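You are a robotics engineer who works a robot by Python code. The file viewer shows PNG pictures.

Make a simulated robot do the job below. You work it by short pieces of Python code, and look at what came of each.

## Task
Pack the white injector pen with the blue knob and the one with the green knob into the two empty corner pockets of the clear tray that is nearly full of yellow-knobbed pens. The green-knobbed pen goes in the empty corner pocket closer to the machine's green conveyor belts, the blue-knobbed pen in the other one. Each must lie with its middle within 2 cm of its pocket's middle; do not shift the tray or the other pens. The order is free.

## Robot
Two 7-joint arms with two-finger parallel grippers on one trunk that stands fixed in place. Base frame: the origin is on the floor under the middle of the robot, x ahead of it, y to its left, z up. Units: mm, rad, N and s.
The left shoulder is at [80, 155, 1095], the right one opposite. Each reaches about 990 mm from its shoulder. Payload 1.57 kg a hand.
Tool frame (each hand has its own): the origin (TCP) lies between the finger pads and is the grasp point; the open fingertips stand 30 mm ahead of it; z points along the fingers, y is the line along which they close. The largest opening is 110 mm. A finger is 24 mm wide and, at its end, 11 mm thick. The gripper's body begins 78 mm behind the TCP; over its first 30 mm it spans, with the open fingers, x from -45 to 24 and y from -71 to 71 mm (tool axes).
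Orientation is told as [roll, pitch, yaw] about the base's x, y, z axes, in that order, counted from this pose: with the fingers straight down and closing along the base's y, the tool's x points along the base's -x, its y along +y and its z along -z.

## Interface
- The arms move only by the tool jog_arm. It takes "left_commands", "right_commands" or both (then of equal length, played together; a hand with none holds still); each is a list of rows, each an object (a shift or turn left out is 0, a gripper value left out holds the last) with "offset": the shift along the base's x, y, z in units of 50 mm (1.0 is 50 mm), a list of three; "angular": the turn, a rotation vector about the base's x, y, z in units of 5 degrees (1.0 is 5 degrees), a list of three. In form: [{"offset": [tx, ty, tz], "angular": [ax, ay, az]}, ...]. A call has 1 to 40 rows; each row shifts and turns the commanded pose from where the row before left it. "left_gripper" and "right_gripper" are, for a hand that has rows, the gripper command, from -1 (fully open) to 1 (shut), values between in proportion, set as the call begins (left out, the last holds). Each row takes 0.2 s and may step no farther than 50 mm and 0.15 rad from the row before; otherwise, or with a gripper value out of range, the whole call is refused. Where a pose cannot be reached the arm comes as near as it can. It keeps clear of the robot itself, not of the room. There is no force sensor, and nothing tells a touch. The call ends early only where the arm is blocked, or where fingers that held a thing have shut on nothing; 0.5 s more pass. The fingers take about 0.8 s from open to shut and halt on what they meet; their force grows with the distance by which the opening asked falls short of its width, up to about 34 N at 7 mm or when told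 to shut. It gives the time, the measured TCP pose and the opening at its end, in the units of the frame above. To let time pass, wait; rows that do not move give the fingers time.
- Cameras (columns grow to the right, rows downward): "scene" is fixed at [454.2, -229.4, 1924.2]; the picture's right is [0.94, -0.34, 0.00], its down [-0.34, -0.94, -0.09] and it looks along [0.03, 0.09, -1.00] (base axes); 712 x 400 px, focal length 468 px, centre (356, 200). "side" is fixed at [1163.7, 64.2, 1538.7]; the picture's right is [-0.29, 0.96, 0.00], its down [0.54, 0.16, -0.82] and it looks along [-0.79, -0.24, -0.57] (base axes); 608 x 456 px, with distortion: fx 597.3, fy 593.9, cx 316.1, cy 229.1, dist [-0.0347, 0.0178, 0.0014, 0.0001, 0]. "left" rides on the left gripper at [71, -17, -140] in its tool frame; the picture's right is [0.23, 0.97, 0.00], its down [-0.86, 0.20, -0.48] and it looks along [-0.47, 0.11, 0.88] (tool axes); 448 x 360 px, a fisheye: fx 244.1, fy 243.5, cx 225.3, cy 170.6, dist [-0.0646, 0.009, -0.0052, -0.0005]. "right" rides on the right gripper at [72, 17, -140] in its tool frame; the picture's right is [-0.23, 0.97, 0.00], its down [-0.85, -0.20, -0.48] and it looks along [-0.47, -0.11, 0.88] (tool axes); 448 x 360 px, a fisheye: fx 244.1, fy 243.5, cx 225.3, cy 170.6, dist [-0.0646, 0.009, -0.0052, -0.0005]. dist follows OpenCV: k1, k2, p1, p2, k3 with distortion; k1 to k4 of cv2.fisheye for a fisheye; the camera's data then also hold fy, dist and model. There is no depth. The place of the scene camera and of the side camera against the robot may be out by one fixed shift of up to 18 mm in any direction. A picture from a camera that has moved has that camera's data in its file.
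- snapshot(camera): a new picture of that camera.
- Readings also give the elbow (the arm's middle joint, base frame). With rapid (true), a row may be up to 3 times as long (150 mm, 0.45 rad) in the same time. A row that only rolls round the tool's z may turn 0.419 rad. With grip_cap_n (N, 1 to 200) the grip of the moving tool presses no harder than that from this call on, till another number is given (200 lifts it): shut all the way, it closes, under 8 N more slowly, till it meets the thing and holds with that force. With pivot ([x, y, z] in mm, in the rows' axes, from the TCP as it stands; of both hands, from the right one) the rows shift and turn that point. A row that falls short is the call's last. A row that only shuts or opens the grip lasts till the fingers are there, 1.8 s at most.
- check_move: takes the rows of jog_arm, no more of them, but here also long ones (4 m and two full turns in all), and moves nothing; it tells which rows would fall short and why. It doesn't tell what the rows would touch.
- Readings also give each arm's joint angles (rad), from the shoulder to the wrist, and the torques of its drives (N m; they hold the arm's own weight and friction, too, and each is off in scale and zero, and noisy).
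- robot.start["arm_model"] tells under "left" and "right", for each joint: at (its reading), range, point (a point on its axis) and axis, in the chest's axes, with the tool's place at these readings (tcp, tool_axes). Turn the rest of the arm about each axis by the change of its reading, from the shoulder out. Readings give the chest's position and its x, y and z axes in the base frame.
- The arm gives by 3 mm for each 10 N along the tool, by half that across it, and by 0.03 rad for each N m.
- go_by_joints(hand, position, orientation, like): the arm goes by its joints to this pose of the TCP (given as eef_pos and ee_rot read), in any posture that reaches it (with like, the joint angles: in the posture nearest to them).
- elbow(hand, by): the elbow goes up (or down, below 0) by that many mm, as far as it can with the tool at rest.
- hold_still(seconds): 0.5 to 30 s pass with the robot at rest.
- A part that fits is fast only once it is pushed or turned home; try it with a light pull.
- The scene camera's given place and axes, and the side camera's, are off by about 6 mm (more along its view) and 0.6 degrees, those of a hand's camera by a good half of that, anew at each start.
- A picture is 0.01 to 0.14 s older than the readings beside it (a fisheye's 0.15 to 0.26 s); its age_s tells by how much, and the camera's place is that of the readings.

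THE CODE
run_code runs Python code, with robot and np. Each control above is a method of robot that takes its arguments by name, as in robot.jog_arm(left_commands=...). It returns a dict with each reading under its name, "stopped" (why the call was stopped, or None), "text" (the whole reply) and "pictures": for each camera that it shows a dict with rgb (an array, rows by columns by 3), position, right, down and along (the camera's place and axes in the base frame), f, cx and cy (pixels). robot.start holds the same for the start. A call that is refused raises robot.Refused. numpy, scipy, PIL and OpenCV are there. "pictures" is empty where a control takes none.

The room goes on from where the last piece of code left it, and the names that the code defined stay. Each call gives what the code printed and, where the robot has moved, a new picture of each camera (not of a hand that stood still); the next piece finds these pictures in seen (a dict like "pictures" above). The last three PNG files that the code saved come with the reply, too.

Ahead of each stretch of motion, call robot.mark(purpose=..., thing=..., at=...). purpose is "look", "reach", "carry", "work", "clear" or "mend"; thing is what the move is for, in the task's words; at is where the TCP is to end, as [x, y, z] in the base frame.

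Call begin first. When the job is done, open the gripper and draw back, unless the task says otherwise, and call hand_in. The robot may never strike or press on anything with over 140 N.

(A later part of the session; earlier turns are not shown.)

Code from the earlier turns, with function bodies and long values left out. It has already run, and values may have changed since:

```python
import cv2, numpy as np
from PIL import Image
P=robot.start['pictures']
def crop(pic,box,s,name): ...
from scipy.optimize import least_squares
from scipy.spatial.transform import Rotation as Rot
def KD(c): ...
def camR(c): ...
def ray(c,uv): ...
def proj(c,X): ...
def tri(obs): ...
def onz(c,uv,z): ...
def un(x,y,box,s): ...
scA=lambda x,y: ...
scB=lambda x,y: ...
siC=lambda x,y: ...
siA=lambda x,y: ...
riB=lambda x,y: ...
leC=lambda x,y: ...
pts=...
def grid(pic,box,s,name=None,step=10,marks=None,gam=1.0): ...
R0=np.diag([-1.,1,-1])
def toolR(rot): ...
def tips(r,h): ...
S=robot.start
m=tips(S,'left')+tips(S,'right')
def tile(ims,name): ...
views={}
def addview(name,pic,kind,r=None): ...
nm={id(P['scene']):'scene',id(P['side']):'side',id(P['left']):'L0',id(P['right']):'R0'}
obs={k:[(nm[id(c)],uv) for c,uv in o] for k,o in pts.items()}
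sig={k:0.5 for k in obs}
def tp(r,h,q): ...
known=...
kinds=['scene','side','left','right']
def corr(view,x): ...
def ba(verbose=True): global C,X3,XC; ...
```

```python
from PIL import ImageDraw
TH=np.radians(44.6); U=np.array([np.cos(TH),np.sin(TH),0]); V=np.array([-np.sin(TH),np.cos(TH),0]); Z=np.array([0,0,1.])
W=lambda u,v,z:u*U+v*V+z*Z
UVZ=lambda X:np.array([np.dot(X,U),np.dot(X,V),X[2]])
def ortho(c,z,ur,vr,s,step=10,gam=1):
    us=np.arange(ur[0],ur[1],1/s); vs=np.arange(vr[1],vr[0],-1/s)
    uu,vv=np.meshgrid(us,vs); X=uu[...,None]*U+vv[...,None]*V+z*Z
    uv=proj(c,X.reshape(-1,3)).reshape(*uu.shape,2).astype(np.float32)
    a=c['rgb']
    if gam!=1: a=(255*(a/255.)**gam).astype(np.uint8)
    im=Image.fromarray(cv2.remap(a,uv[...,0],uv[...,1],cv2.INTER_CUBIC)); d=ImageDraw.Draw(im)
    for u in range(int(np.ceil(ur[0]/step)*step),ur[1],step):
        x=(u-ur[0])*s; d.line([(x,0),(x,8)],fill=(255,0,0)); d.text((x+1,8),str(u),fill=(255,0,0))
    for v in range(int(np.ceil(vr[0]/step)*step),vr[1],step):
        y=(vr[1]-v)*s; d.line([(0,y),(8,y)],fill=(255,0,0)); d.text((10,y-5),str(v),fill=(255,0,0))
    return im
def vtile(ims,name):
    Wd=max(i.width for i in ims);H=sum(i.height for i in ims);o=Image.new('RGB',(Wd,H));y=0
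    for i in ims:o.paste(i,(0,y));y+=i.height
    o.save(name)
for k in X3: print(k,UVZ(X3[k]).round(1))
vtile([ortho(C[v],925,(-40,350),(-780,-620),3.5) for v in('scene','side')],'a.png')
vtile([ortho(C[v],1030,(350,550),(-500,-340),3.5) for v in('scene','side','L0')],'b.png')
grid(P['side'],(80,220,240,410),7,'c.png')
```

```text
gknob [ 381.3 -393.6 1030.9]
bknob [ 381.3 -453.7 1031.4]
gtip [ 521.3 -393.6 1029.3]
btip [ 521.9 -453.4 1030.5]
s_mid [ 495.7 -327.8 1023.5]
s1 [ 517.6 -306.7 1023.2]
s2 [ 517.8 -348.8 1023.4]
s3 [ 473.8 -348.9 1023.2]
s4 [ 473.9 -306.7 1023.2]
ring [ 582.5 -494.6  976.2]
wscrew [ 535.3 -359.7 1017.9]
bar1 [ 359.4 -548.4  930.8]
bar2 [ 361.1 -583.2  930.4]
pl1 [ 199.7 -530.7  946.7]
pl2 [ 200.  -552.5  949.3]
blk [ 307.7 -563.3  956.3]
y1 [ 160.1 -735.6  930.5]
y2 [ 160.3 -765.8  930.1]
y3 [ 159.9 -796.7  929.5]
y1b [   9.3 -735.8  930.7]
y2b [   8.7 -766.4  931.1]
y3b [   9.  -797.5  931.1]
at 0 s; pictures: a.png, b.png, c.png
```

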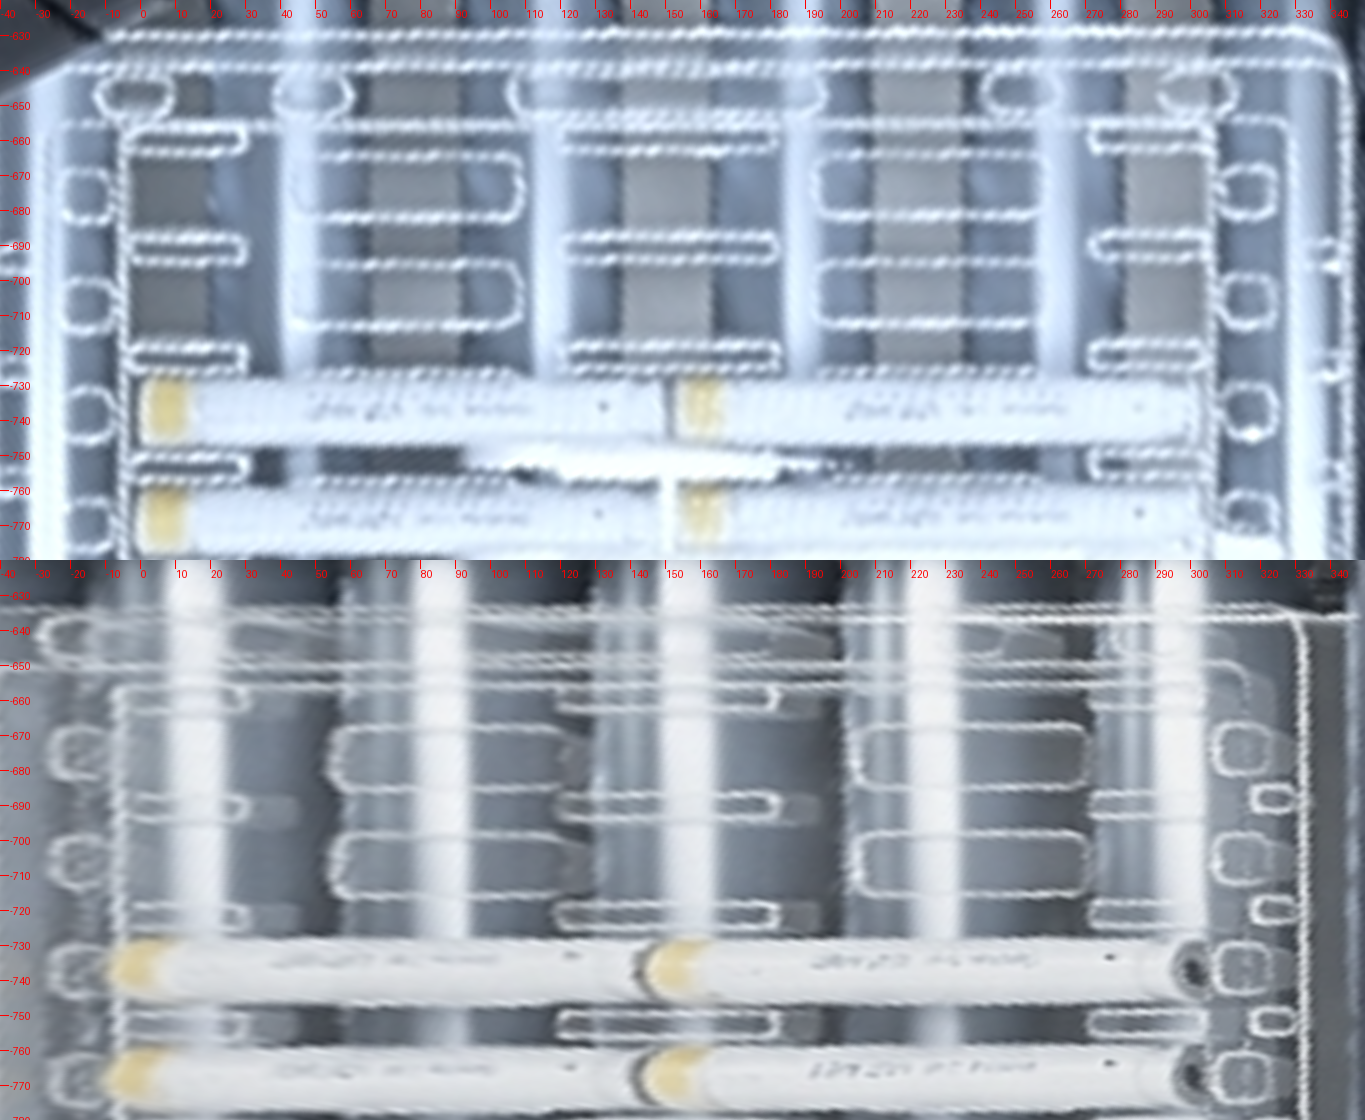

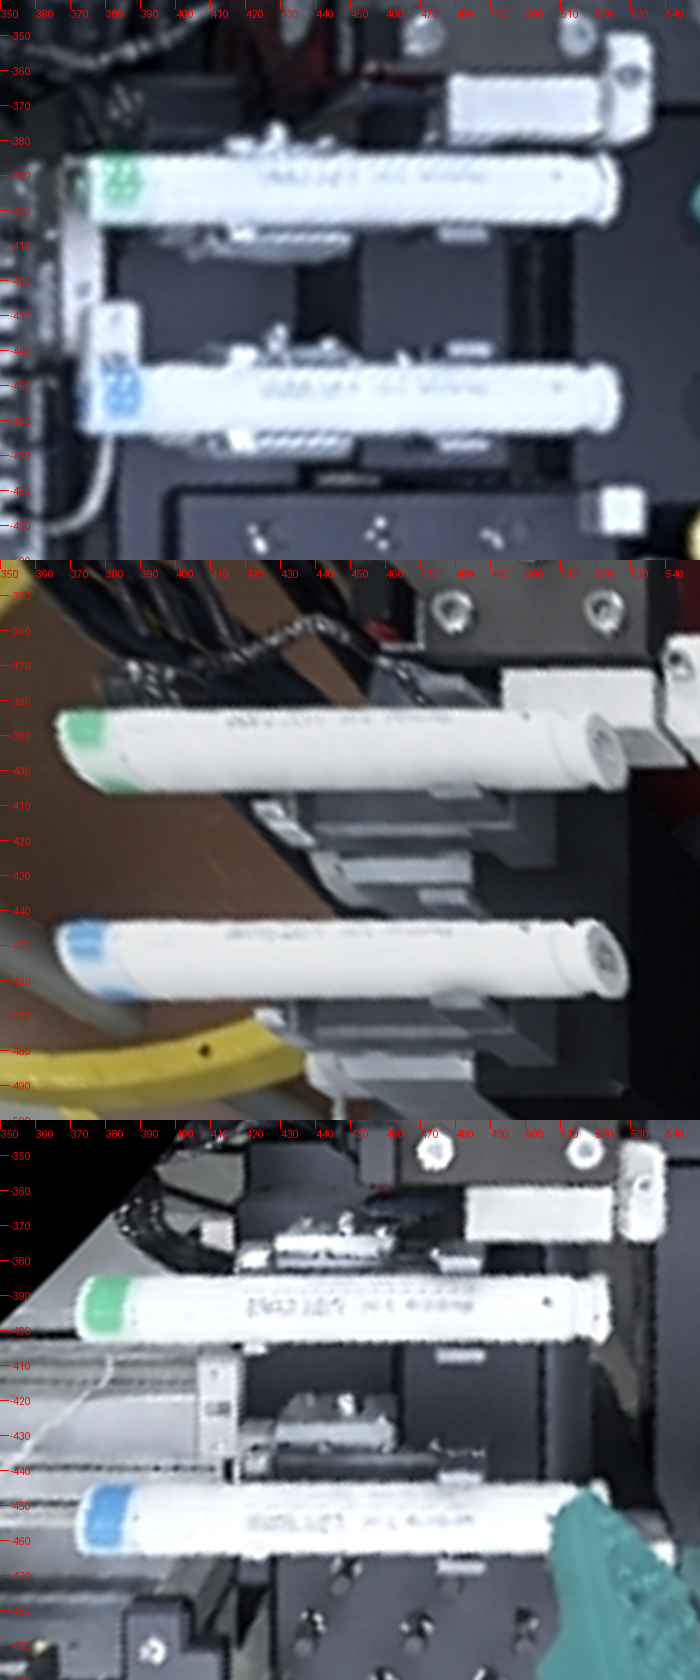

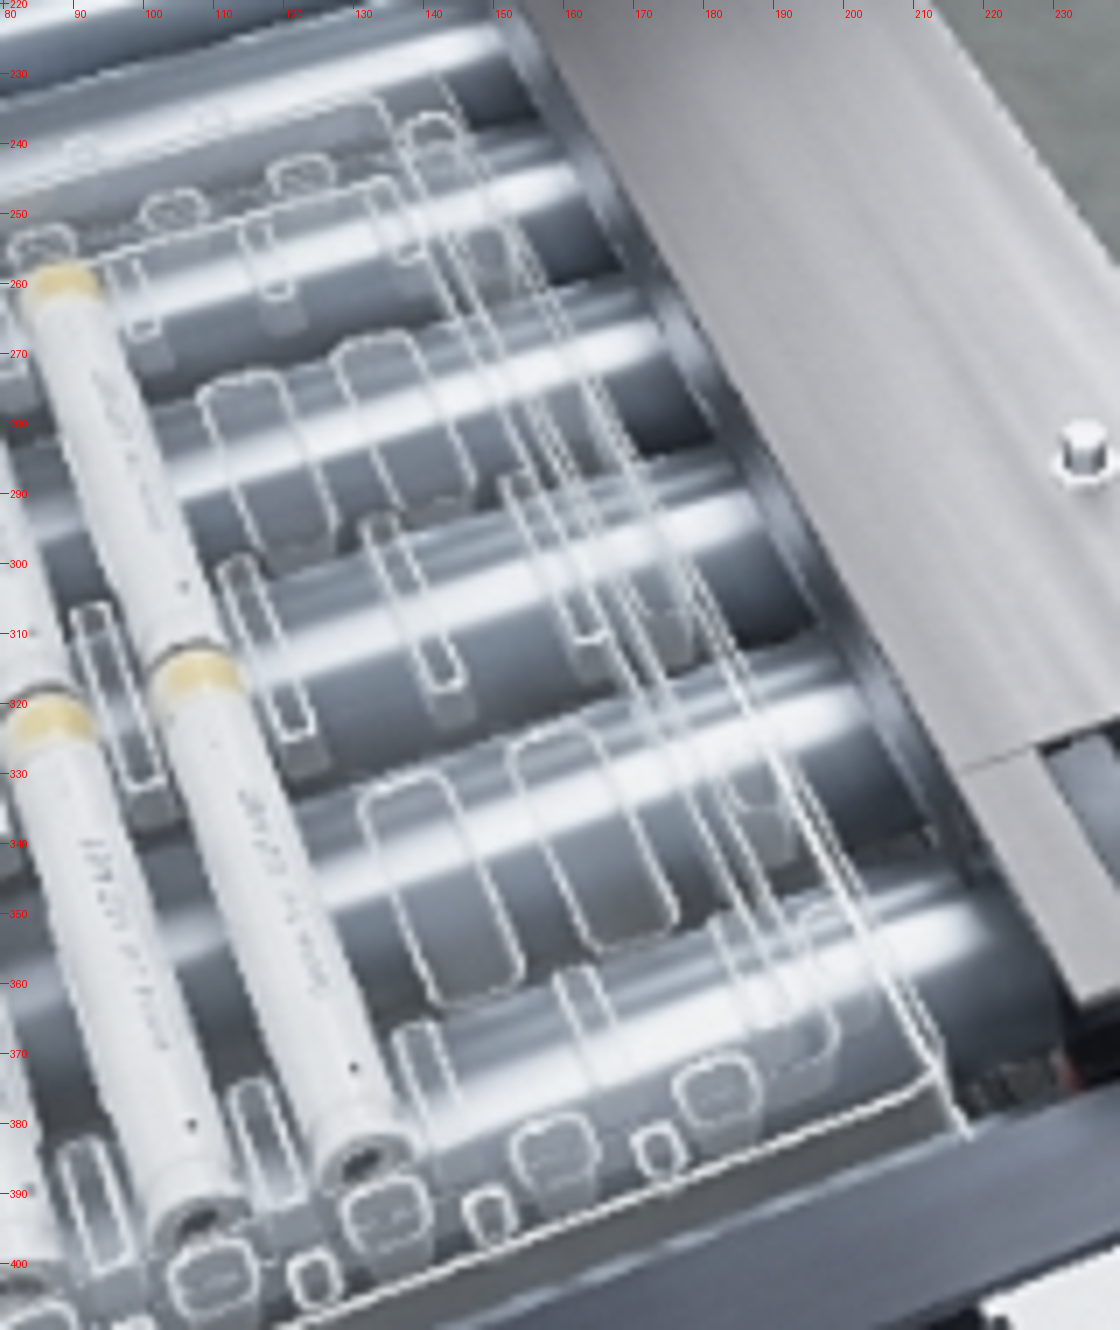

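```python
for n,uv,z in [('post at plate edge',(178,175),946),('post',(160,150),946),('cyl',(75,160),1010),('cyl',(75,160),1050)]:
    X=onz(C['side'],uv,z);print(n,X,UVZ(X))
def path_rows(p0,R0_,wps,R1,vmax=42,rad=40,nmin=3,rot_span=(0,1),n=None):
    pts_=[np.array(p0,float)]+[np.array(w,float) for w in wps]
    poly=[pts_[0]]
    for i in range(1,len(pts_)-1):
        a,b,c=pts_[i-1:i+2];la,lc=np.linalg.norm(a-b),np.linalg.norm(c-b)
        r_=rad[i-1] if hasattr(rad,'__len__') else rad
        ra=min(r_,la*(.8 if i==1 else .5));rc=min(r_,lc*(.8 if i==len(pts_)-2 else .5))
        s,e=b+(a-b)/la*ra,b+(c-b)/lc*rc
        for t in np.linspace(0,1,15): poly.append((1-t)**2*s+2*t*(1-t)*b+t*t*e)
    poly.append(pts_[-1]);poly=np.array(poly)
    L=np.concatenate([[0],np.cumsum(np.linalg.norm(np.diff(poly,axis=0),axis=1))])
    rv=Rot.from_matrix(R1@R0_.T).as_rotvec()
    if n is None: n=max(nmin,int(np.ceil(1.5*L[-1]/vmax)),int(np.ceil(1.5*np.linalg.norm(rv)/.13/(rot_span[1]-rot_span[0]))))
    t=np.linspace(0,1,n+1);s=3*t**2-2*t**3
    Q=np.stack([np.interp(s*L[-1],L,poly[:,k]) for k in range(3)],1)
    f=np.clip((s-rot_span[0])/(rot_span[1]-rot_span[0]),0,1)
    return [{'offset':((Q[i+1]-Q[i])/50).tolist(),'angular':(rv*(f[i+1]-f[i])/np.radians(5)).tolist()} for i in range(n)]
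G=lambda w:1-2*w/110
RG=toolR([0,0,TH])
pre=W(449.5,-453.5,1105)
rr=path_rows(S['right_eef_pos'],toolR(S['right_ee_rot']),[pre+[0,0,60],pre],RG,rad=60,rot_span=(0,.85))
lr=path_rows(S['left_eef_pos'],toolR(S['left_ee_rot']),[[600,300,1200]],toolR(S['left_ee_rot']),n=9)
lr+= [{'offset':[0,0,0]}]*(len(rr)-len(lr))
print(len(rr),pre)
print(robot.check_move(left_commands=lr,right_commands=rr)['text'])
seq=[W(449.5,-453.5,1054),W(449.5,-453.5,1110),W(74,-675,1050),W(74,-675,955),W(74,-675,1050),W(449.5,-393.5,1110),W(449.5,-393.5,1054),W(449.5,-393.5,1110),W(227,-675,1050),W(227,-675,955)]
ex=[];p=pre
for q in seq: ex.append({'offset':((q-p)/50).tolist()});p=q
print(robot.check_move(left_commands=lr+[{'offset':[0,0,0]}]*len(ex),right_commands=rr+ex)['text'])
grid(P['right'],(0,0,448,360),3,'a.png',step=20)
grid(P['left'],(0,0,448,360),3,'b.png',step=20)
grid(P['side'],(335,260,505,390),8,'c.png',gam=.7)
```

```text
post at plate edge [ 247.813 -495.018  946.   ] [-171.129 -526.468  946.   ]
post [ 160.517 -583.171  946.   ] [-295.183 -527.94   946.   ]
cyl [ 349.879 -644.689 1010.   ] [-203.547 -704.704 1010.   ]
cyl [ 412.032 -590.142 1050.   ] [-120.992 -709.506 1050.   ]
16 [ 638.482   -7.286 1105.   ]
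every row is in reach
every row is in reach
at 0 s; pictures: scene, side, a.png, b.png, c.png
```

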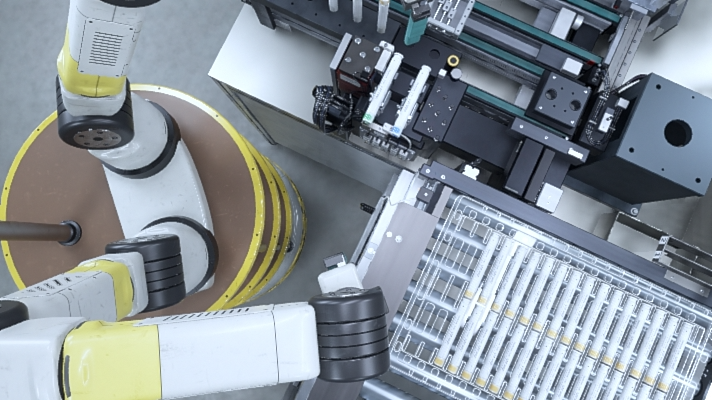

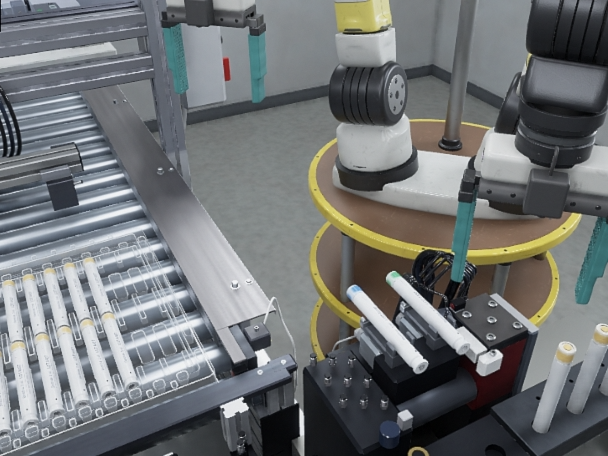

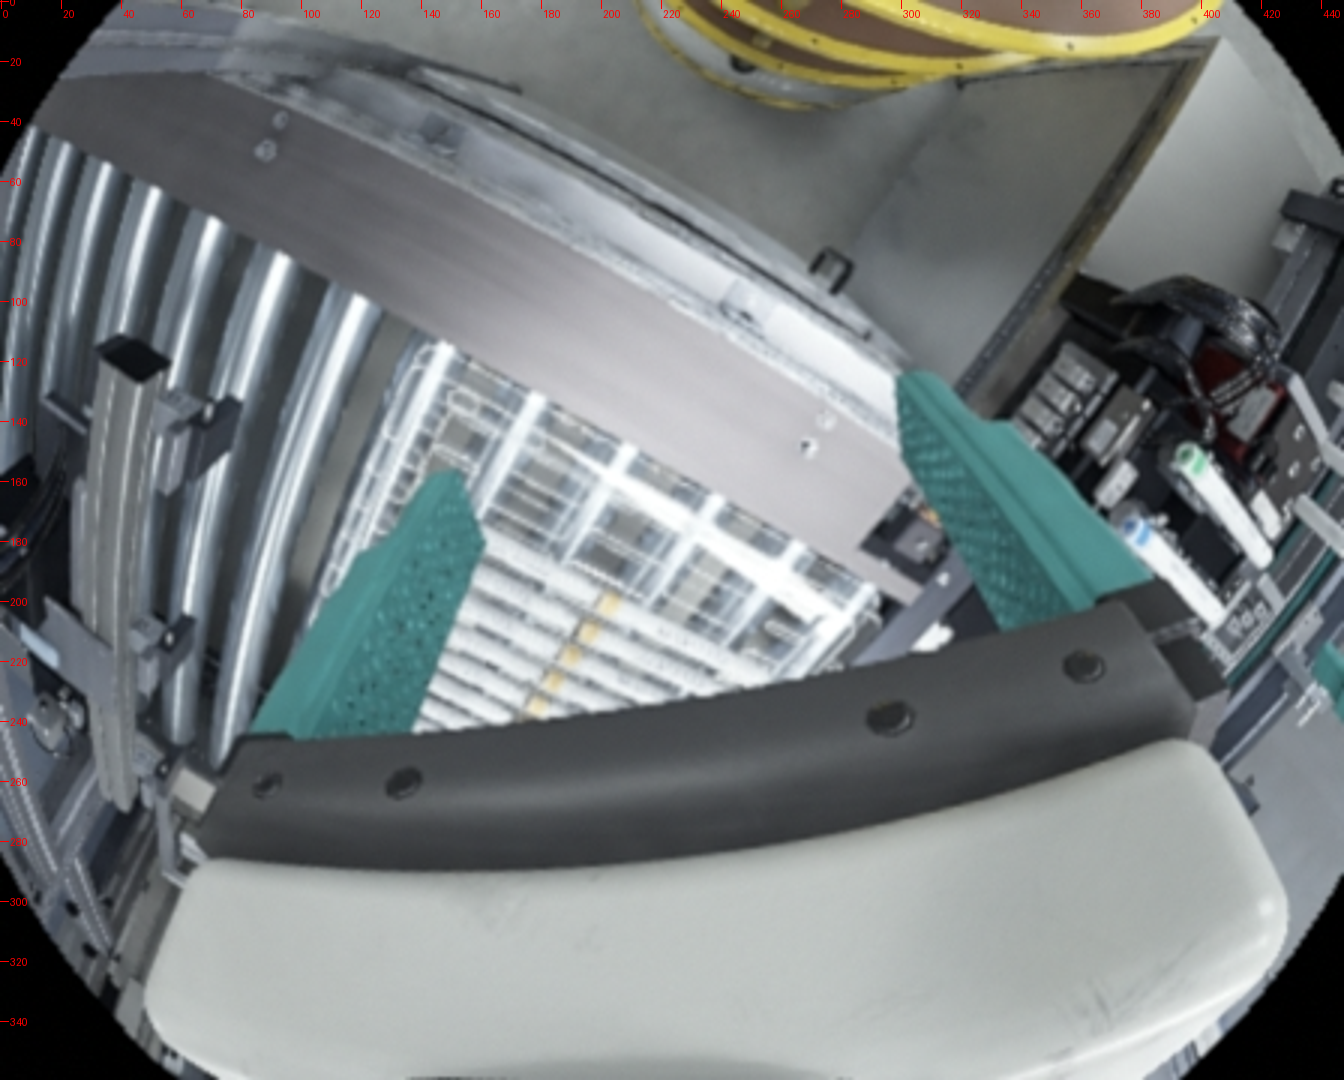

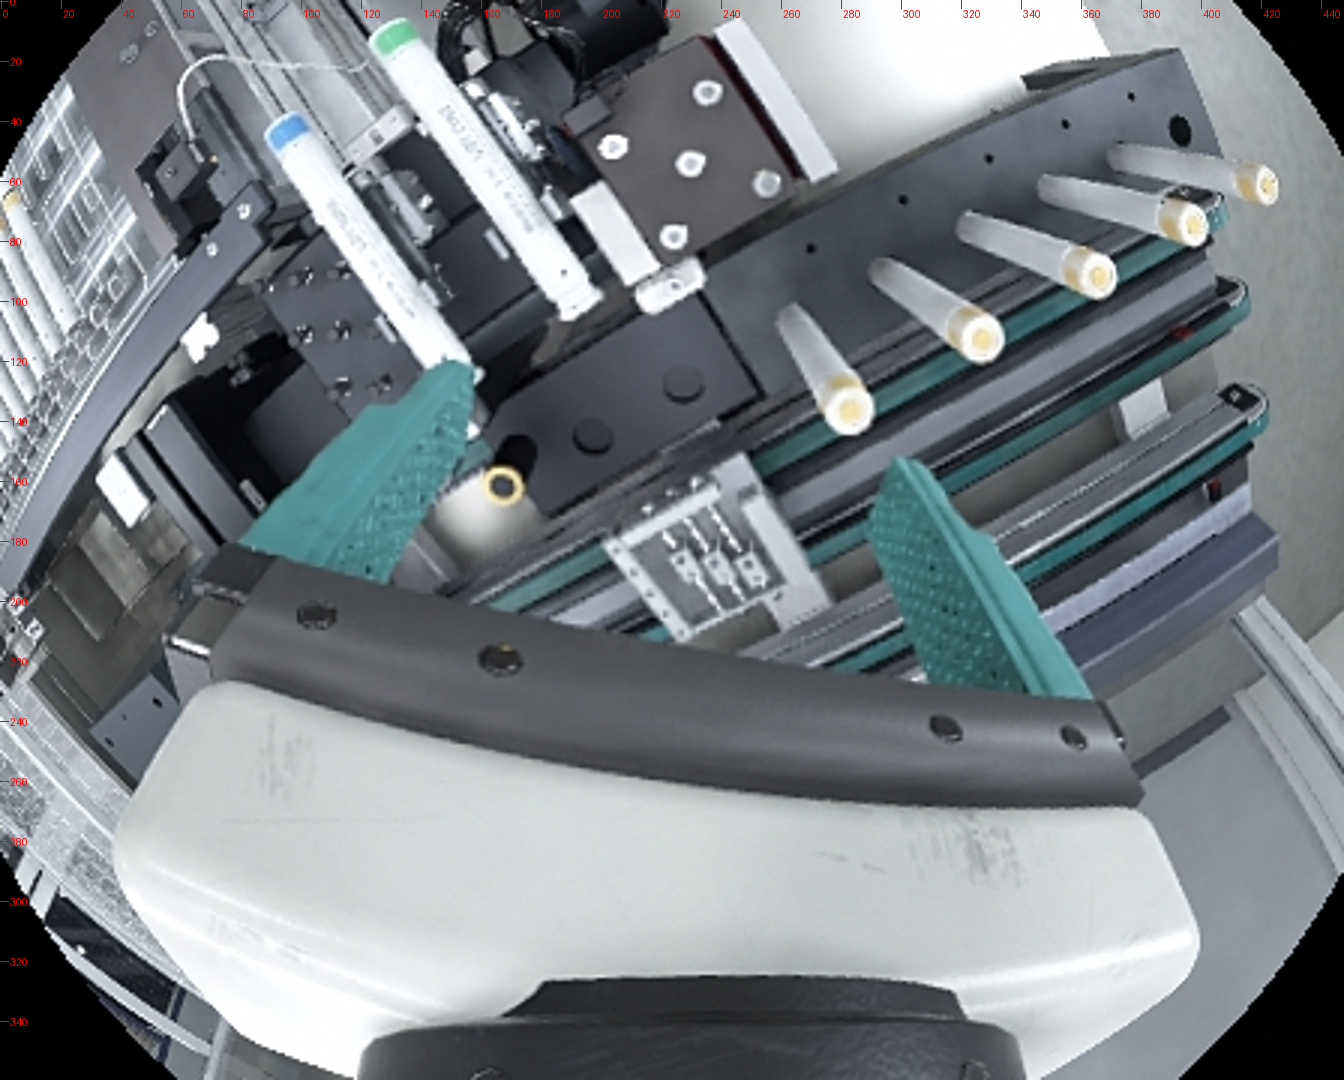

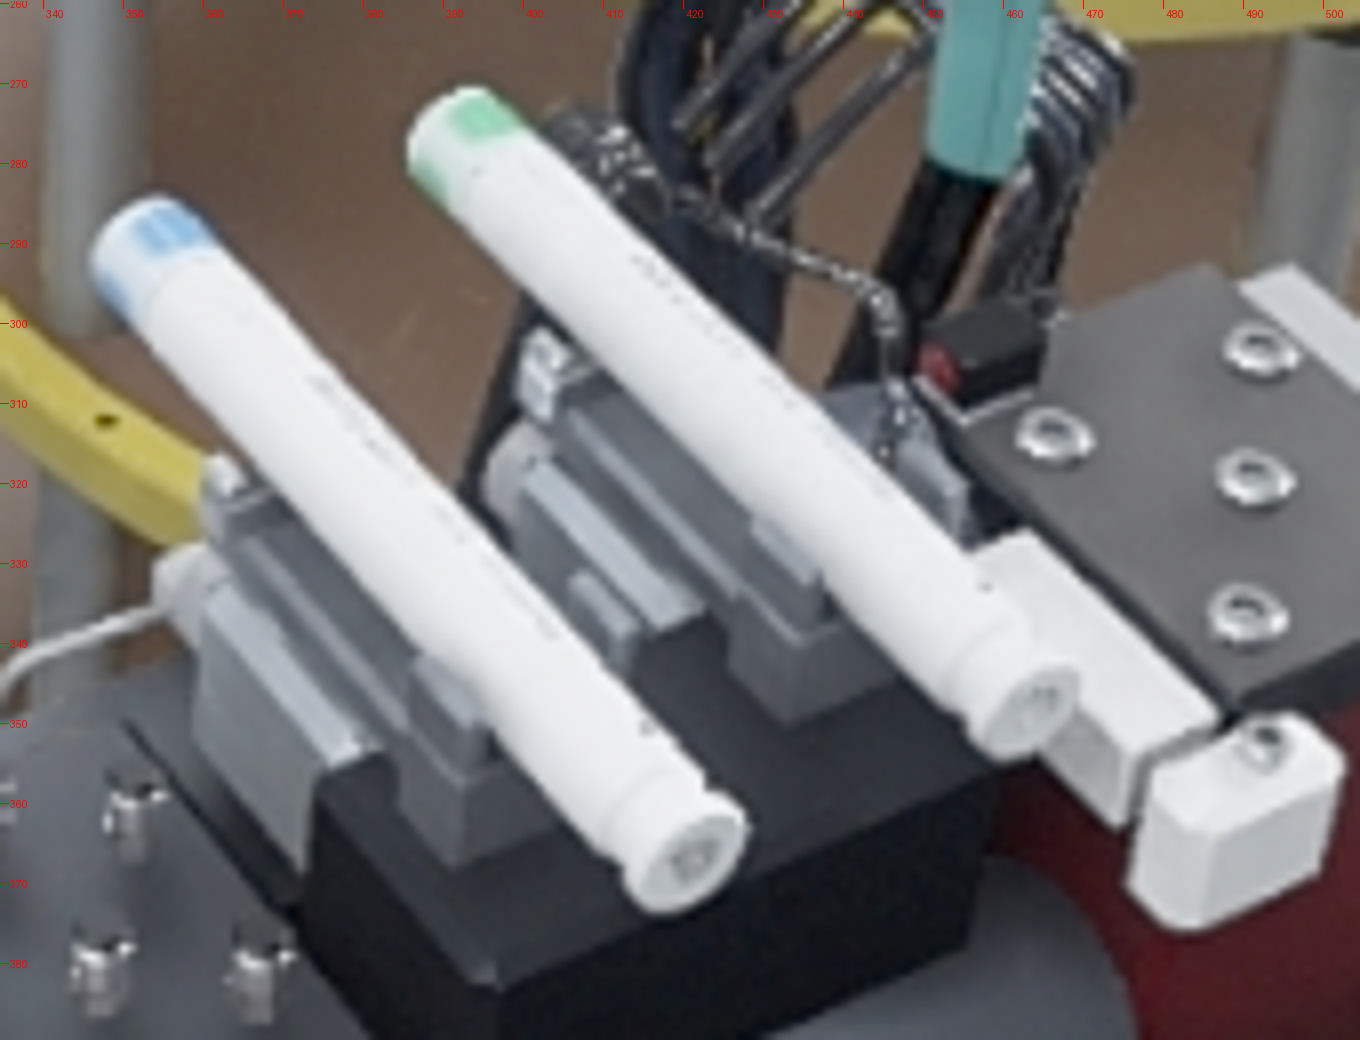

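```python
pre=W(449.5,-453.5,1095)
rr=path_rows(S['right_eef_pos'],toolR(S['right_ee_rot']),[pre+[0,0,60],pre],RG,rad=60,rot_span=(0,.85))
lr=path_rows(S['left_eef_pos'],toolR(S['left_ee_rot']),[[590,290,1200]],toolR(S['left_ee_rot']),n=9)
lr+= [{'offset':[0,0,0]}]*(len(rr)-len(lr))
robot.mark(purpose='reach',thing='white injector pen with the blue knob',at=W(449.5,-453.5,1054).tolist())
r1=robot.jog_arm(left_commands=lr,right_commands=rr,right_gripper=G(36))
print(r1['text']);print(UVZ(np.array(r1['right_eef_pos'])),list(r1['pictures']))
```

```text
time: 4.3
left_eef_pos: [588.4, 292.6, 1199.7]
left_ee_rot: [-0.001, 0.002, -0.001]
left_gripper_width: 109.9
left_joint angles: [0.106, 0.321, -0.066, 1.342, -0.138, 1.452, -0.155]
left_joint torques: [-4.13, -17.81, 2.17, -6.71, -0.07, -0.02, 0.0]
left_elbow: [237.4, 230.8, 1446.9]
right_eef_pos: [637.2, -5.8, 1096.1]
right_ee_rot: [0.003, -0.001, 0.777]
right_gripper_width: 35.4
right_joint angles: [-0.157, 0.581, 0.26, 1.37, -0.304, 1.274, -0.298]
right_joint torques: [-3.68, -20.58, 3.1, -7.44, 0.09, -0.04, -0.09]
right_elbow: [321.0, -155.6, 1405.6]
left joints allow a turn about the tool's z of: [2.967, -3.316]
right joints allow a turn about the tool's z of: [4.189, -2.967]
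chest position: [84.0, 1.1, 1095.0]
chest axes: [[1.0, 0.0, -0.0033], [0.0, 1.0, -0.0005], [0.0033, 0.0005, 1.0]]
[ 449.631 -451.542 1096.1  ] []
at 4 s; pictures: scene, right, left, side
```

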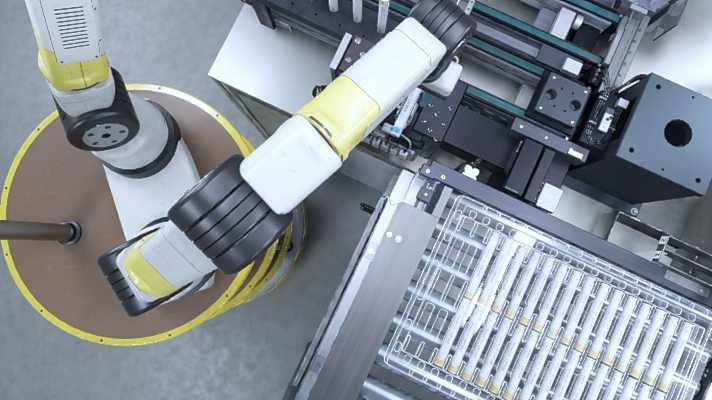

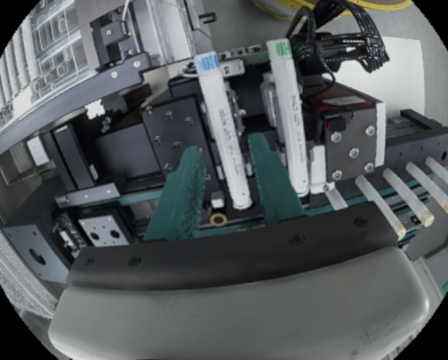

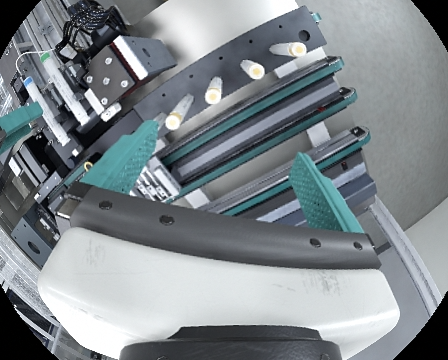

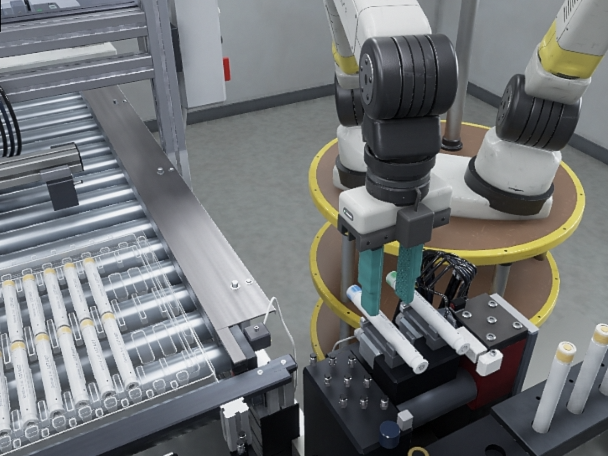

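```python
P1=dict(seen)
addview('R1',P1['right'],'right',r1);addview('L1',P1['left'],'left',r1);addview('side1',P1['side'],'side');addview('scene1',P1['scene'],'scene')
C={v:corr(v,XC) for v in views}
for v in['R0','R1','L0','L1']:
    pic,k,p,R=views[v];print(v,R.T@(pic['position']-p),Rot.from_matrix(R.T@camR(pic)).as_rotvec())
def penm(u,v,z,L=149,r=9.5):
    t=np.linspace(0,2*np.pi,25)
    return [[W(u+s*L/2,v+r*np.cos(a),z+r*np.sin(a)) for a in t] for s in(-1,1)]
m=[[X3[k]] for k in X3 if sig[k]<1]+tips(r1,'right')+penm(449.5,-453.5,1030)+penm(449.5,-393.5,1030)
grid(C['R1'],(90,10,390,240),5,'a.png',marks=m)
grid(C['side1'],(335,240,505,390),7,'b.png',marks=m)
grid(C['L1'],(0,20,180,180),6,'c.png',marks=m)
```

```text
R0 [  71.481   16.541 -140.641] [-0.356 -0.45   1.758]
R1 [  72.483   17.13  -138.522] [-0.356 -0.45   1.757]
L0 [  74.323  -15.012 -137.311] [-0.423 -0.336  1.31 ]
L1 [  71.36  -17.41 -138.64] [-0.421 -0.335  1.31 ]
at 4 s; pictures: a.png, b.png, c.png
```

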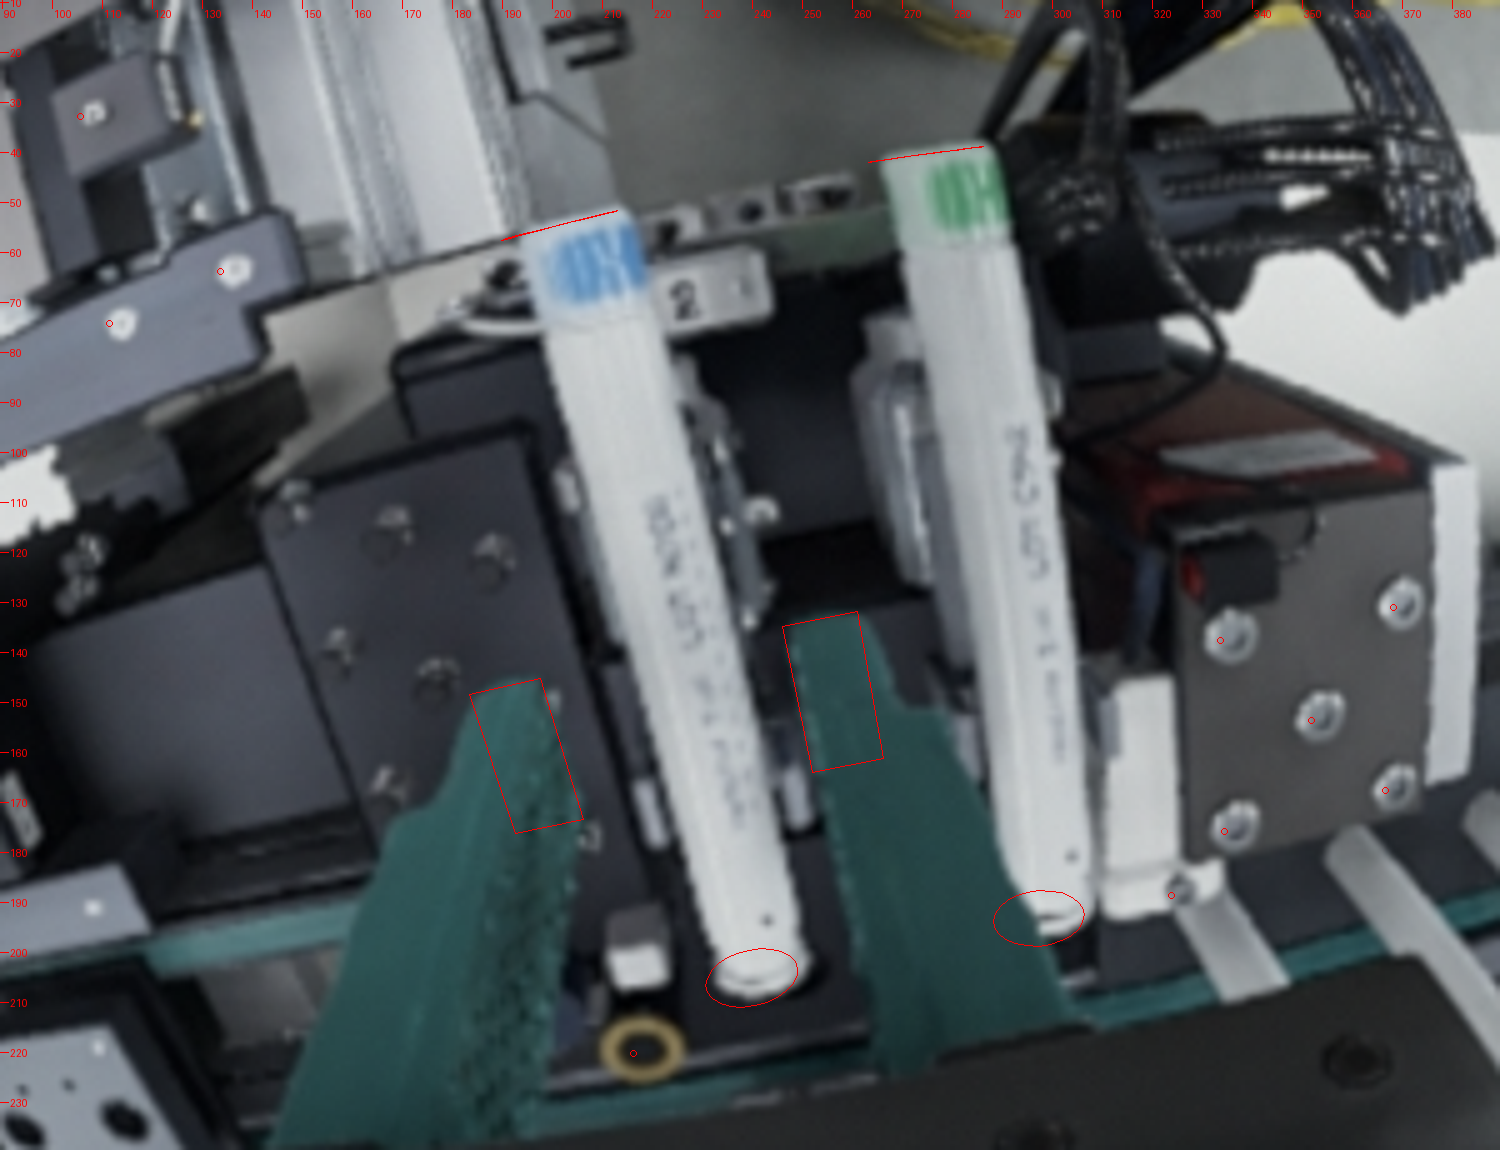

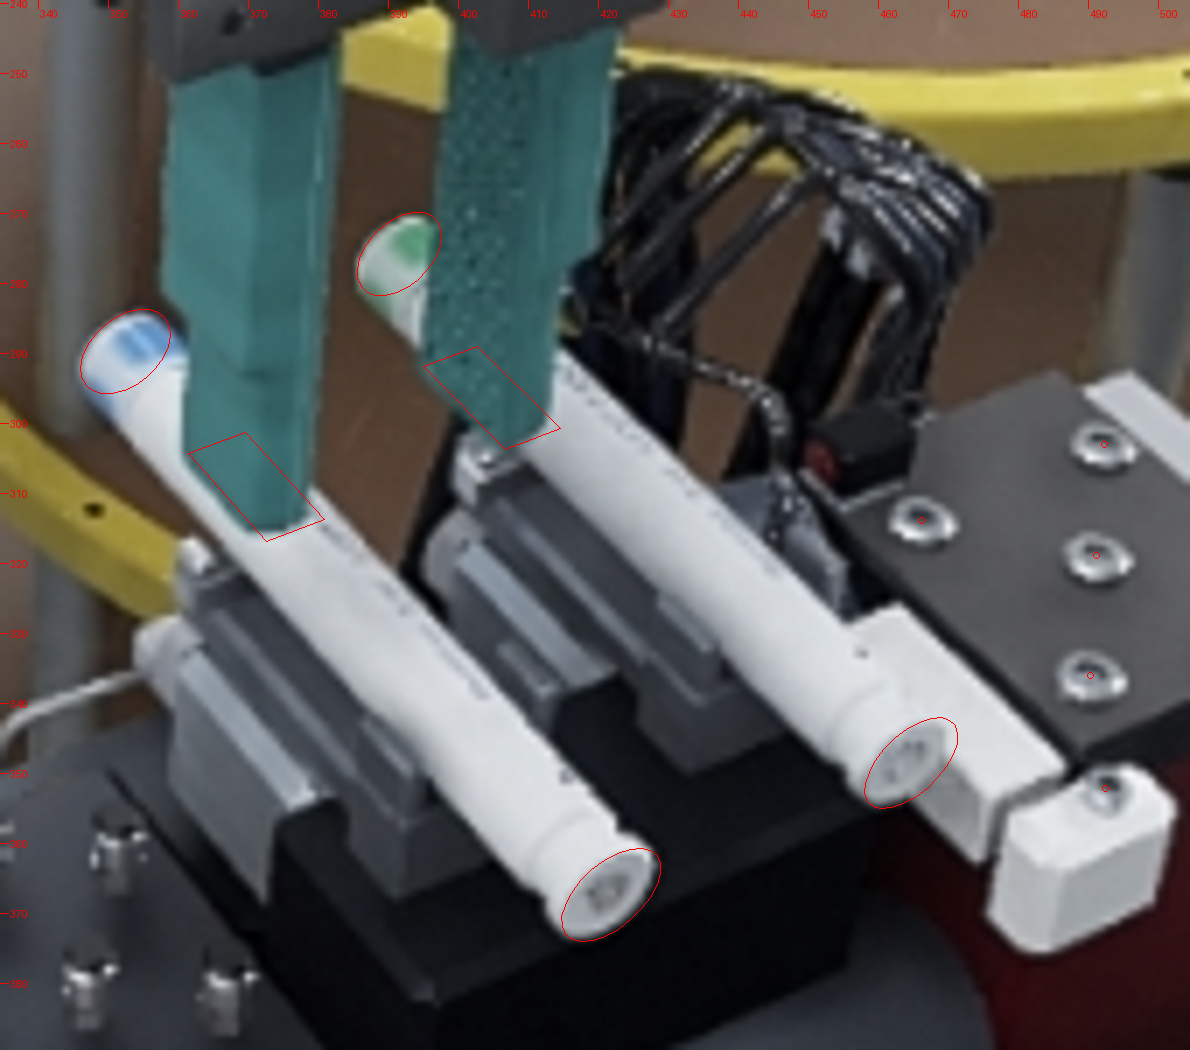

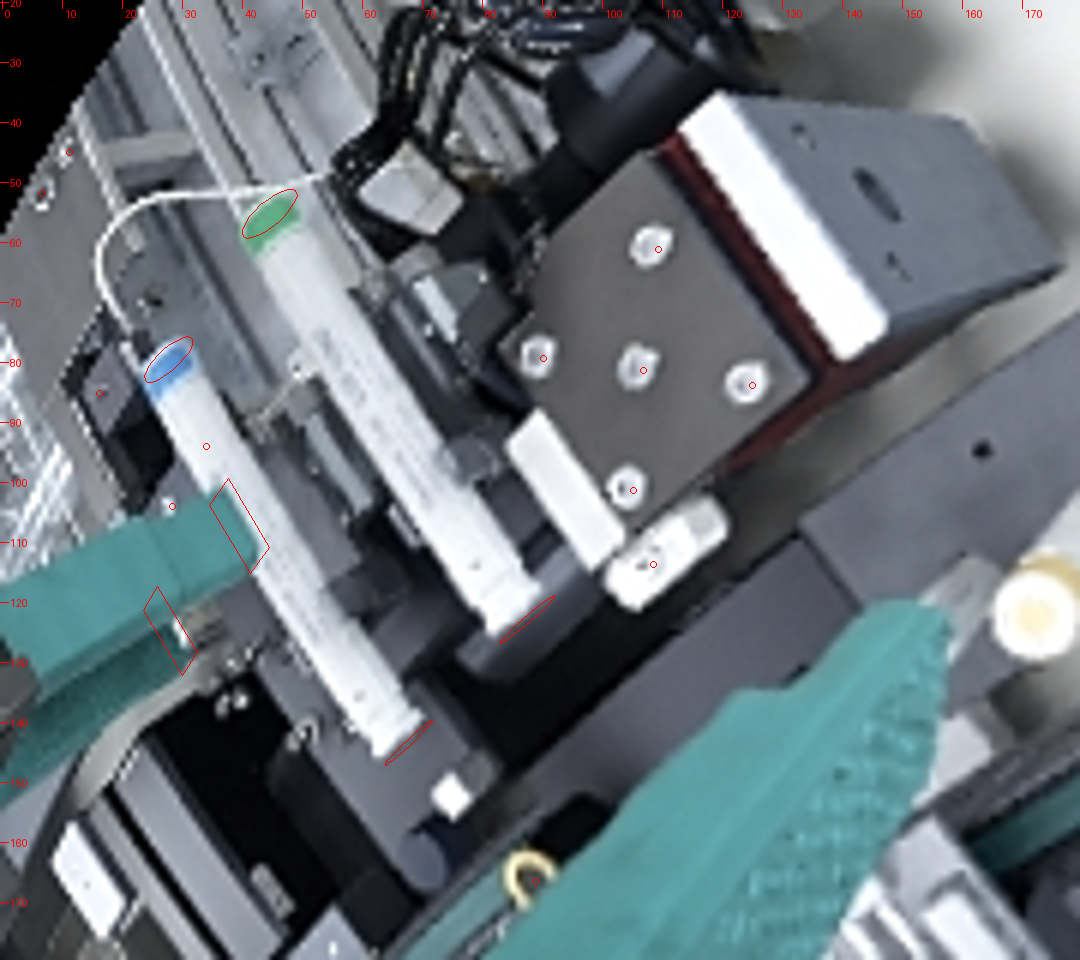

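```python
print(P1['left']['position']-P['left']['position'],np.array([590,290,1200])-S['left_eef_pos'])
OFF={'right':np.array([72,17,-140.]),'left':np.array([71.4,-17,-140.])}
RC={k:Rot.from_matrix(np.array([views[v][3].T@camR(views[v][0]) for v in vs])).mean().as_matrix() for k,vs in[('right',['R0','R1']),('left',['L0','L1'])]}
def campose(pic,h):
    R=camR(pic)@RC[h].T; return pic['position']-R@OFF[h],R
print(campose(P['right'],'right')[0],S['right_eef_pos']);print(campose(P1['right'],'right')[0],r1['right_eef_pos'],pre)
print(campose(P1['right'],'right')[0]-campose(P['right'],'right')[0],pre-S['right_eef_pos'])
a=lambda x,y:('R1',un(x,y,(90,10),5)); b=lambda x,y:('side',un(x,y,(335,240),7)); c=lambda x,y:('L1',un(x,y,(0,20),6))
for k,o in {'s_mid':[a(1320,716),c(637,367)],'s1':[a(1394,787),c(746,382)],'s2':[a(1235,826),c(627,486)],'s3':[a(1231,636),c(537,356)],'s4':[a(1401,604),c(651,245)],
 'ring':[a(643,1049),c(531,878)],'wscrew':[a(1181,890)],'bar1':[a(234,270)],'bar2':[a(122,323)],'blk':[a(94,113)]}.items(): obs[k]+=o
obs['bdot']=[a(767,920),b(566,775),c(359,696),('scene',scB(735,379)[1])];sig['bdot']=.5
obs['gdot']=[a(1072,856),b(862,653),c(476,565),('scene',scB(566,301)[1]),('L0',leC(690,454)[1])];sig['gdot']=.5
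def tq(pic,h,q):
    p,R=campose(pic,h);return p+R@np.array(q,float)
w=35.6/2
known=[('side',un(140,470,(150,0),5),tq(P['right'],'right',(-11,-60,30)),1.),('side',un(528,514,(150,0),5),tq(P['right'],'right',(-11,60,30)),1.),
('side',un(78,509,(440,180),5),tq(P['left'],'left',(-11,-60,30)),1.5),('side',un(710,618,(440,180),5),tq(P['left'],'left',(-11,60,30)),1.5),
('R0',un(309,272,(80,100),4),tq(P['right'],'right',(0,-55,30)),1.),('R0',un(878,153,(80,100),4),tq(P['right'],'right',(0,55,30)),1.),
('L0',un(388,138,(60,100),4),tq(P['left'],'left',(0,-55,30)),1.5),('L0',un(928,260,(60,100),4),tq(P['left'],'left',(0,55,30)),1.5),
('scene',scB(678,200)[1],tq(P['left'],'left',(0,-65,30)),1.),
(*a(561,750),tq(P1['right'],'right',(0,-w,30)),1.),(*a(799,699),tq(P1['right'],'right',(0,w,30)),1.),
(*b(218,496),tq(P1['right'],'right',(0,-w-11,30)),1.),(*b(460,406),tq(P1['right'],'right',(0,w,30)),1.),
(*c(243,517),tq(P1['right'],'right',(0,w+11,30)),1.)]
ba()
for k in X3: print(k,UVZ(X3[k]).round(1))
print(UVZ(campose(P1['right'],'right')[0]))
```

```text
[-62.7 164.3  33.2] [-64.2 164.1  32.1]
[ 410.235 -308.487 1228.55 ] [409.7, -308.0, 1227.9]
[ 636.732   -6.032 1094.611] [637.2, -5.8, 1096.1] [ 638.482   -7.286 1095.   ]
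[ 226.497  302.455 -133.94 ] [ 228.782  300.714 -132.9  ]
23.886910614468192
[[-1.629 -0.095  2.309 -0.003  0.004  0.004]
 [ 0.36   0.627 -5.76   0.002  0.001  0.001]
 [ 1.533 -0.93  -1.848 -0.001  0.002 -0.002]
 [ 0.663 -1.088  6.342 -0.003  0.003 -0.006]] [-5.202  2.142 -7.81 ]
gknob [ 546.   -11.2 1030. ] [2.7 2.5 4.3] [('scene', 1.2), ('side', 2.0), ('L0', 1.3)]
bknob [ 588.3  -53.8 1030. ] [2.6 2.6 4. ] [('scene', 1.7), ('side', 1.9), ('L0', 1.1)]
gtip [ 644.9   87.5 1027.9] [2.3 1.9 3.7] [('scene', 0.1), ('side', 0.2), ('L0', 0.2)]
btip [ 687.6   45.5 1028.7] [3.9 2.4 4.9] [('scene', 0.2), ('side', 0.1)]
s_mid [ 580.4  115.8 1022.9] [0.5 0.5 0.9] [('scene', 0.2), ('side', 0.2), ('L0', 0.1), ('R1', 0.1), ('L1', 0.2)]
s1 [ 581.1  146.1 1022.8] [0.5 0.6 0.9] [('scene', 0.2), ('side', 0.3), ('L0', 0.1), ('R1', 0.1), ('L1', 0.2)]
s2 [ 610.8  116.5 1022.6] [0.5 0.5 0.9] [('scene', 0.3), ('side', 0.2), ('L0', 0.2), ('R1', 0.0), ('L1', 0.4)]
s3 [ 579.9   85.5 1022.6] [0.5 0.5 0.9] [('scene', 0.4), ('side', 0.2), ('L0', 0.3), ('R1', 0.1), ('L1', 0.3)]
s4 [ 550.1  115.3 1022.9] [0.5 0.5 0.9] [('scene', 0.4), ('side', 0.1), ('L0', 0.4), ('R1', 0.1), ('L1', 0.3)]
ring [759.5  59.1 974.2] [0.7 0.6 1. ] [('scene', 0.4), ('side', 0.1), ('L0', 0.7), ('R1', 0.2), ('L1', 0.3)]
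wscrew [ 630.9  121.3 1016.8] [0.5 0.6 0.9] [('scene', 0.3), ('side', 0.1), ('L0', 0.3), ('R1', 0.0)]
bar1 [ 639.3 -136.2  929.2] [0.7 0.8 1.3] [('scene', 0.5), ('side', 0.1), ('L0', 0.4), ('R1', 0.1)]
bar2 [ 665.4 -159.7  928.6] [0.7 0.8 1.2] [('scene', 0.2), ('side', 0.2), ('L0', 0.1), ('R0', 0.5), ('R1', 0.2)]
pl1 [ 513.5 -236.7  945.7] [0.9 0.9 1.4] [('scene', 0.5), ('side', 0.1), ('R0', 0.4)]
pl2 [ 529.2 -252.   948.1] [0.9 0.9 1.4] [('scene', 0.1), ('side', 0.3), ('R0', 0.3)]
blk [ 613.3 -183.5  954.7] [0.7 0.8 1.1] [('scene', 0.2), ('side', 0.3), ('R0', 0.2), ('L0', 0.4), ('R1', 0.1)]
y1 [ 630.2 -410.   928.3] [3.2 3.4 4.8] [('scene', 0.3), ('side', 0.6), ('R0', 0.6)]
y2 [ 651.7 -431.3  927.7] [3.2 3.5 4.8] [('scene', 0.5), ('side', 0.5), ('R0', 0.3)]
y3 [ 673.3 -453.5  926.9] [3.2 3.7 4.9] [('scene', 0.9), ('side', 0.9), ('R0', 0.7)]
y1b [ 523.4 -516.5  928.9] [4.6 5.  6.8] [('scene', 0.2), ('side', 0.2)]
y2b [ 544.5 -538.7  929.1] [4.5 5.1 6.7] [('scene', 0.1), ('side', 0.1)]
y3b [ 566.7 -560.5  928.8] [4.4 5.2 6.7] [('scene', 0.2), ('side', 0.1)]
bdot [ 674.1   36.4 1037.1] [0.5 0.5 0.8] [('R1', 0.2), ('side', 0.1), ('L1', 0.1), ('scene', 0.3)]
gdot [ 631.8   79.  1036.8] [0.5 0.5 0.8] [('R1', 0.2), ('side', 0.3), ('L1', 0.2), ('scene', 0.2), ('L0', 0.3)]
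side [ 0.7 -1. ]
side [-0.7 -0.8]
side [ 2.  -0.1]
side [-1.3  1. ]
R0 [0.4 0.5]
R0 [-1.1  1.4]
L0 [0.  1.2]
L0 [ 0.  -0.1]
scene [-0.7 -0.2]
R1 [ 0.7 -1.3]
R1 [ 0.1 -0.7]
side [-0.4  0.5]
side [-0.8  0.8]
L1 [-0.4 -0.4]
gknob [ 380.9 -391.4 1030. ]
bknob [ 381.1 -451.4 1030. ]
gtip [ 520.6 -390.6 1027.9]
btip [ 521.5 -450.5 1028.7]
s_mid [ 494.6 -325.1 1022.9]
s1 [ 516.3 -304.  1022.8]
s2 [ 516.7 -345.9 1022.6]
s3 [ 472.9 -346.3 1022.6]
s4 [ 472.6 -304.2 1022.9]
ring [ 582.3 -491.2  974.2]
wscrew [ 534.4 -356.6 1016.8]
bar1 [ 359.6 -545.9  929.2]
bar2 [ 361.7 -580.9  928.6]
pl1 [ 199.4 -529.2  945.7]
pl2 [ 199.8 -551.   948.1]
blk [ 307.9 -561.3  954.7]
y1 [ 160.8 -734.4  928.3]
y2 [ 161.2 -764.7  927.7]
y3 [ 161.  -795.6  926.9]
y1b [  10.  -735.3  928.9]
y2b [   9.5 -765.9  929.1]
y3b [   9.9 -797.1  928.8]
bdot [ 505.6 -447.4 1037.1]
gdot [ 505.3 -387.3 1036.8]
[ 449.134 -451.379 1094.611]
at 4 s; pictures: none, as the robot has not moved
```

```python
tile([ortho(C[v],1028,(360,540),(-480,-360),4.5) for v in('R1','side')],'a.png')
tile([ortho(C[v],1028,(360,540),(-480,-360),4.5) for v in('L0','L1')],'b.png')
vtile([ortho(C[v],923,(-40,350),(-780,-620),3.5) for v in('scene1','side')],'c.png')
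def prof(c,z,u0,u1,vs):
    us=np.linspace(u0,u1,15);uu,vv=np.meshgrid(us,vs);X=uu[...,None]*U+vv[...,None]*V+z*Z
    uv=proj(c,X.reshape(-1,3)).reshape(*uu.shape,2).astype(np.float32)
    return cv2.remap(c['rgb'].mean(2).astype(np.float32),uv[...,0],uv[...,1],cv2.INTER_CUBIC).mean(1)
for v0 in(-451,-391):
  for vw in('R1','side','L0','L1','scene'):
    out=[]
    for u0 in(392,432,460,492):
        vs=np.arange(v0-18,v0+18,.1);g=np.gradient(cv2.GaussianBlur(prof(C[vw],1028,u0,u0+10,vs)[:,None],(1,0),1,sigmaY=4)[:,0])
        lo,hi=vs[np.argmax(g[:150])],vs[210+np.argmin(g[210:])];out.append((round((lo+hi)/2,1),round(hi-lo,1)))
    print(v0,vw,np.array(out).tolist())
```

```text
-451 R1 [[-452.0, 19.2], [-452.6, 21.3], [-451.1, 19.0], [-451.1, 18.6]]
-451 side [[-451.5, 22.5], [-451.2, 21.9], [-451.0, 22.0], [-450.8, 21.7]]
-451 L0 [[-449.9, 23.9], [-451.0, 20.1], [-450.9, 20.2], [-450.8, 19.9]]
-451 L1 [[-453.6, 25.5], [-448.2, 15.6], [-452.9, 24.0], [-452.2, 24.5]]
-451 scene [[-451.3, 19.7], [-455.0, 25.9], [-450.9, 19.0], [-450.7, 19.2]]
-391 R1 [[-391.4, 19.9], [-394.5, 26.4], [-390.6, 19.2], [-390.7, 18.9]]
-391 side [[-391.1, 23.7], [-390.7, 23.5], [-390.6, 23.4], [-390.7, 23.0]]
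-391 L0 [[-391.6, 19.6], [-391.3, 19.0], [-391.0, 18.8], [-391.0, 18.6]]
-391 L1 [[-389.4, 29.6], [-392.6, 22.7], [-392.2, 22.5], [-391.9, 22.4]]
-391 scene [[-391.5, 19.5], [-389.3, 23.2], [-391.0, 19.7], [-390.9, 19.5]]
at 4 s; pictures: a.png, b.png, c.png
```

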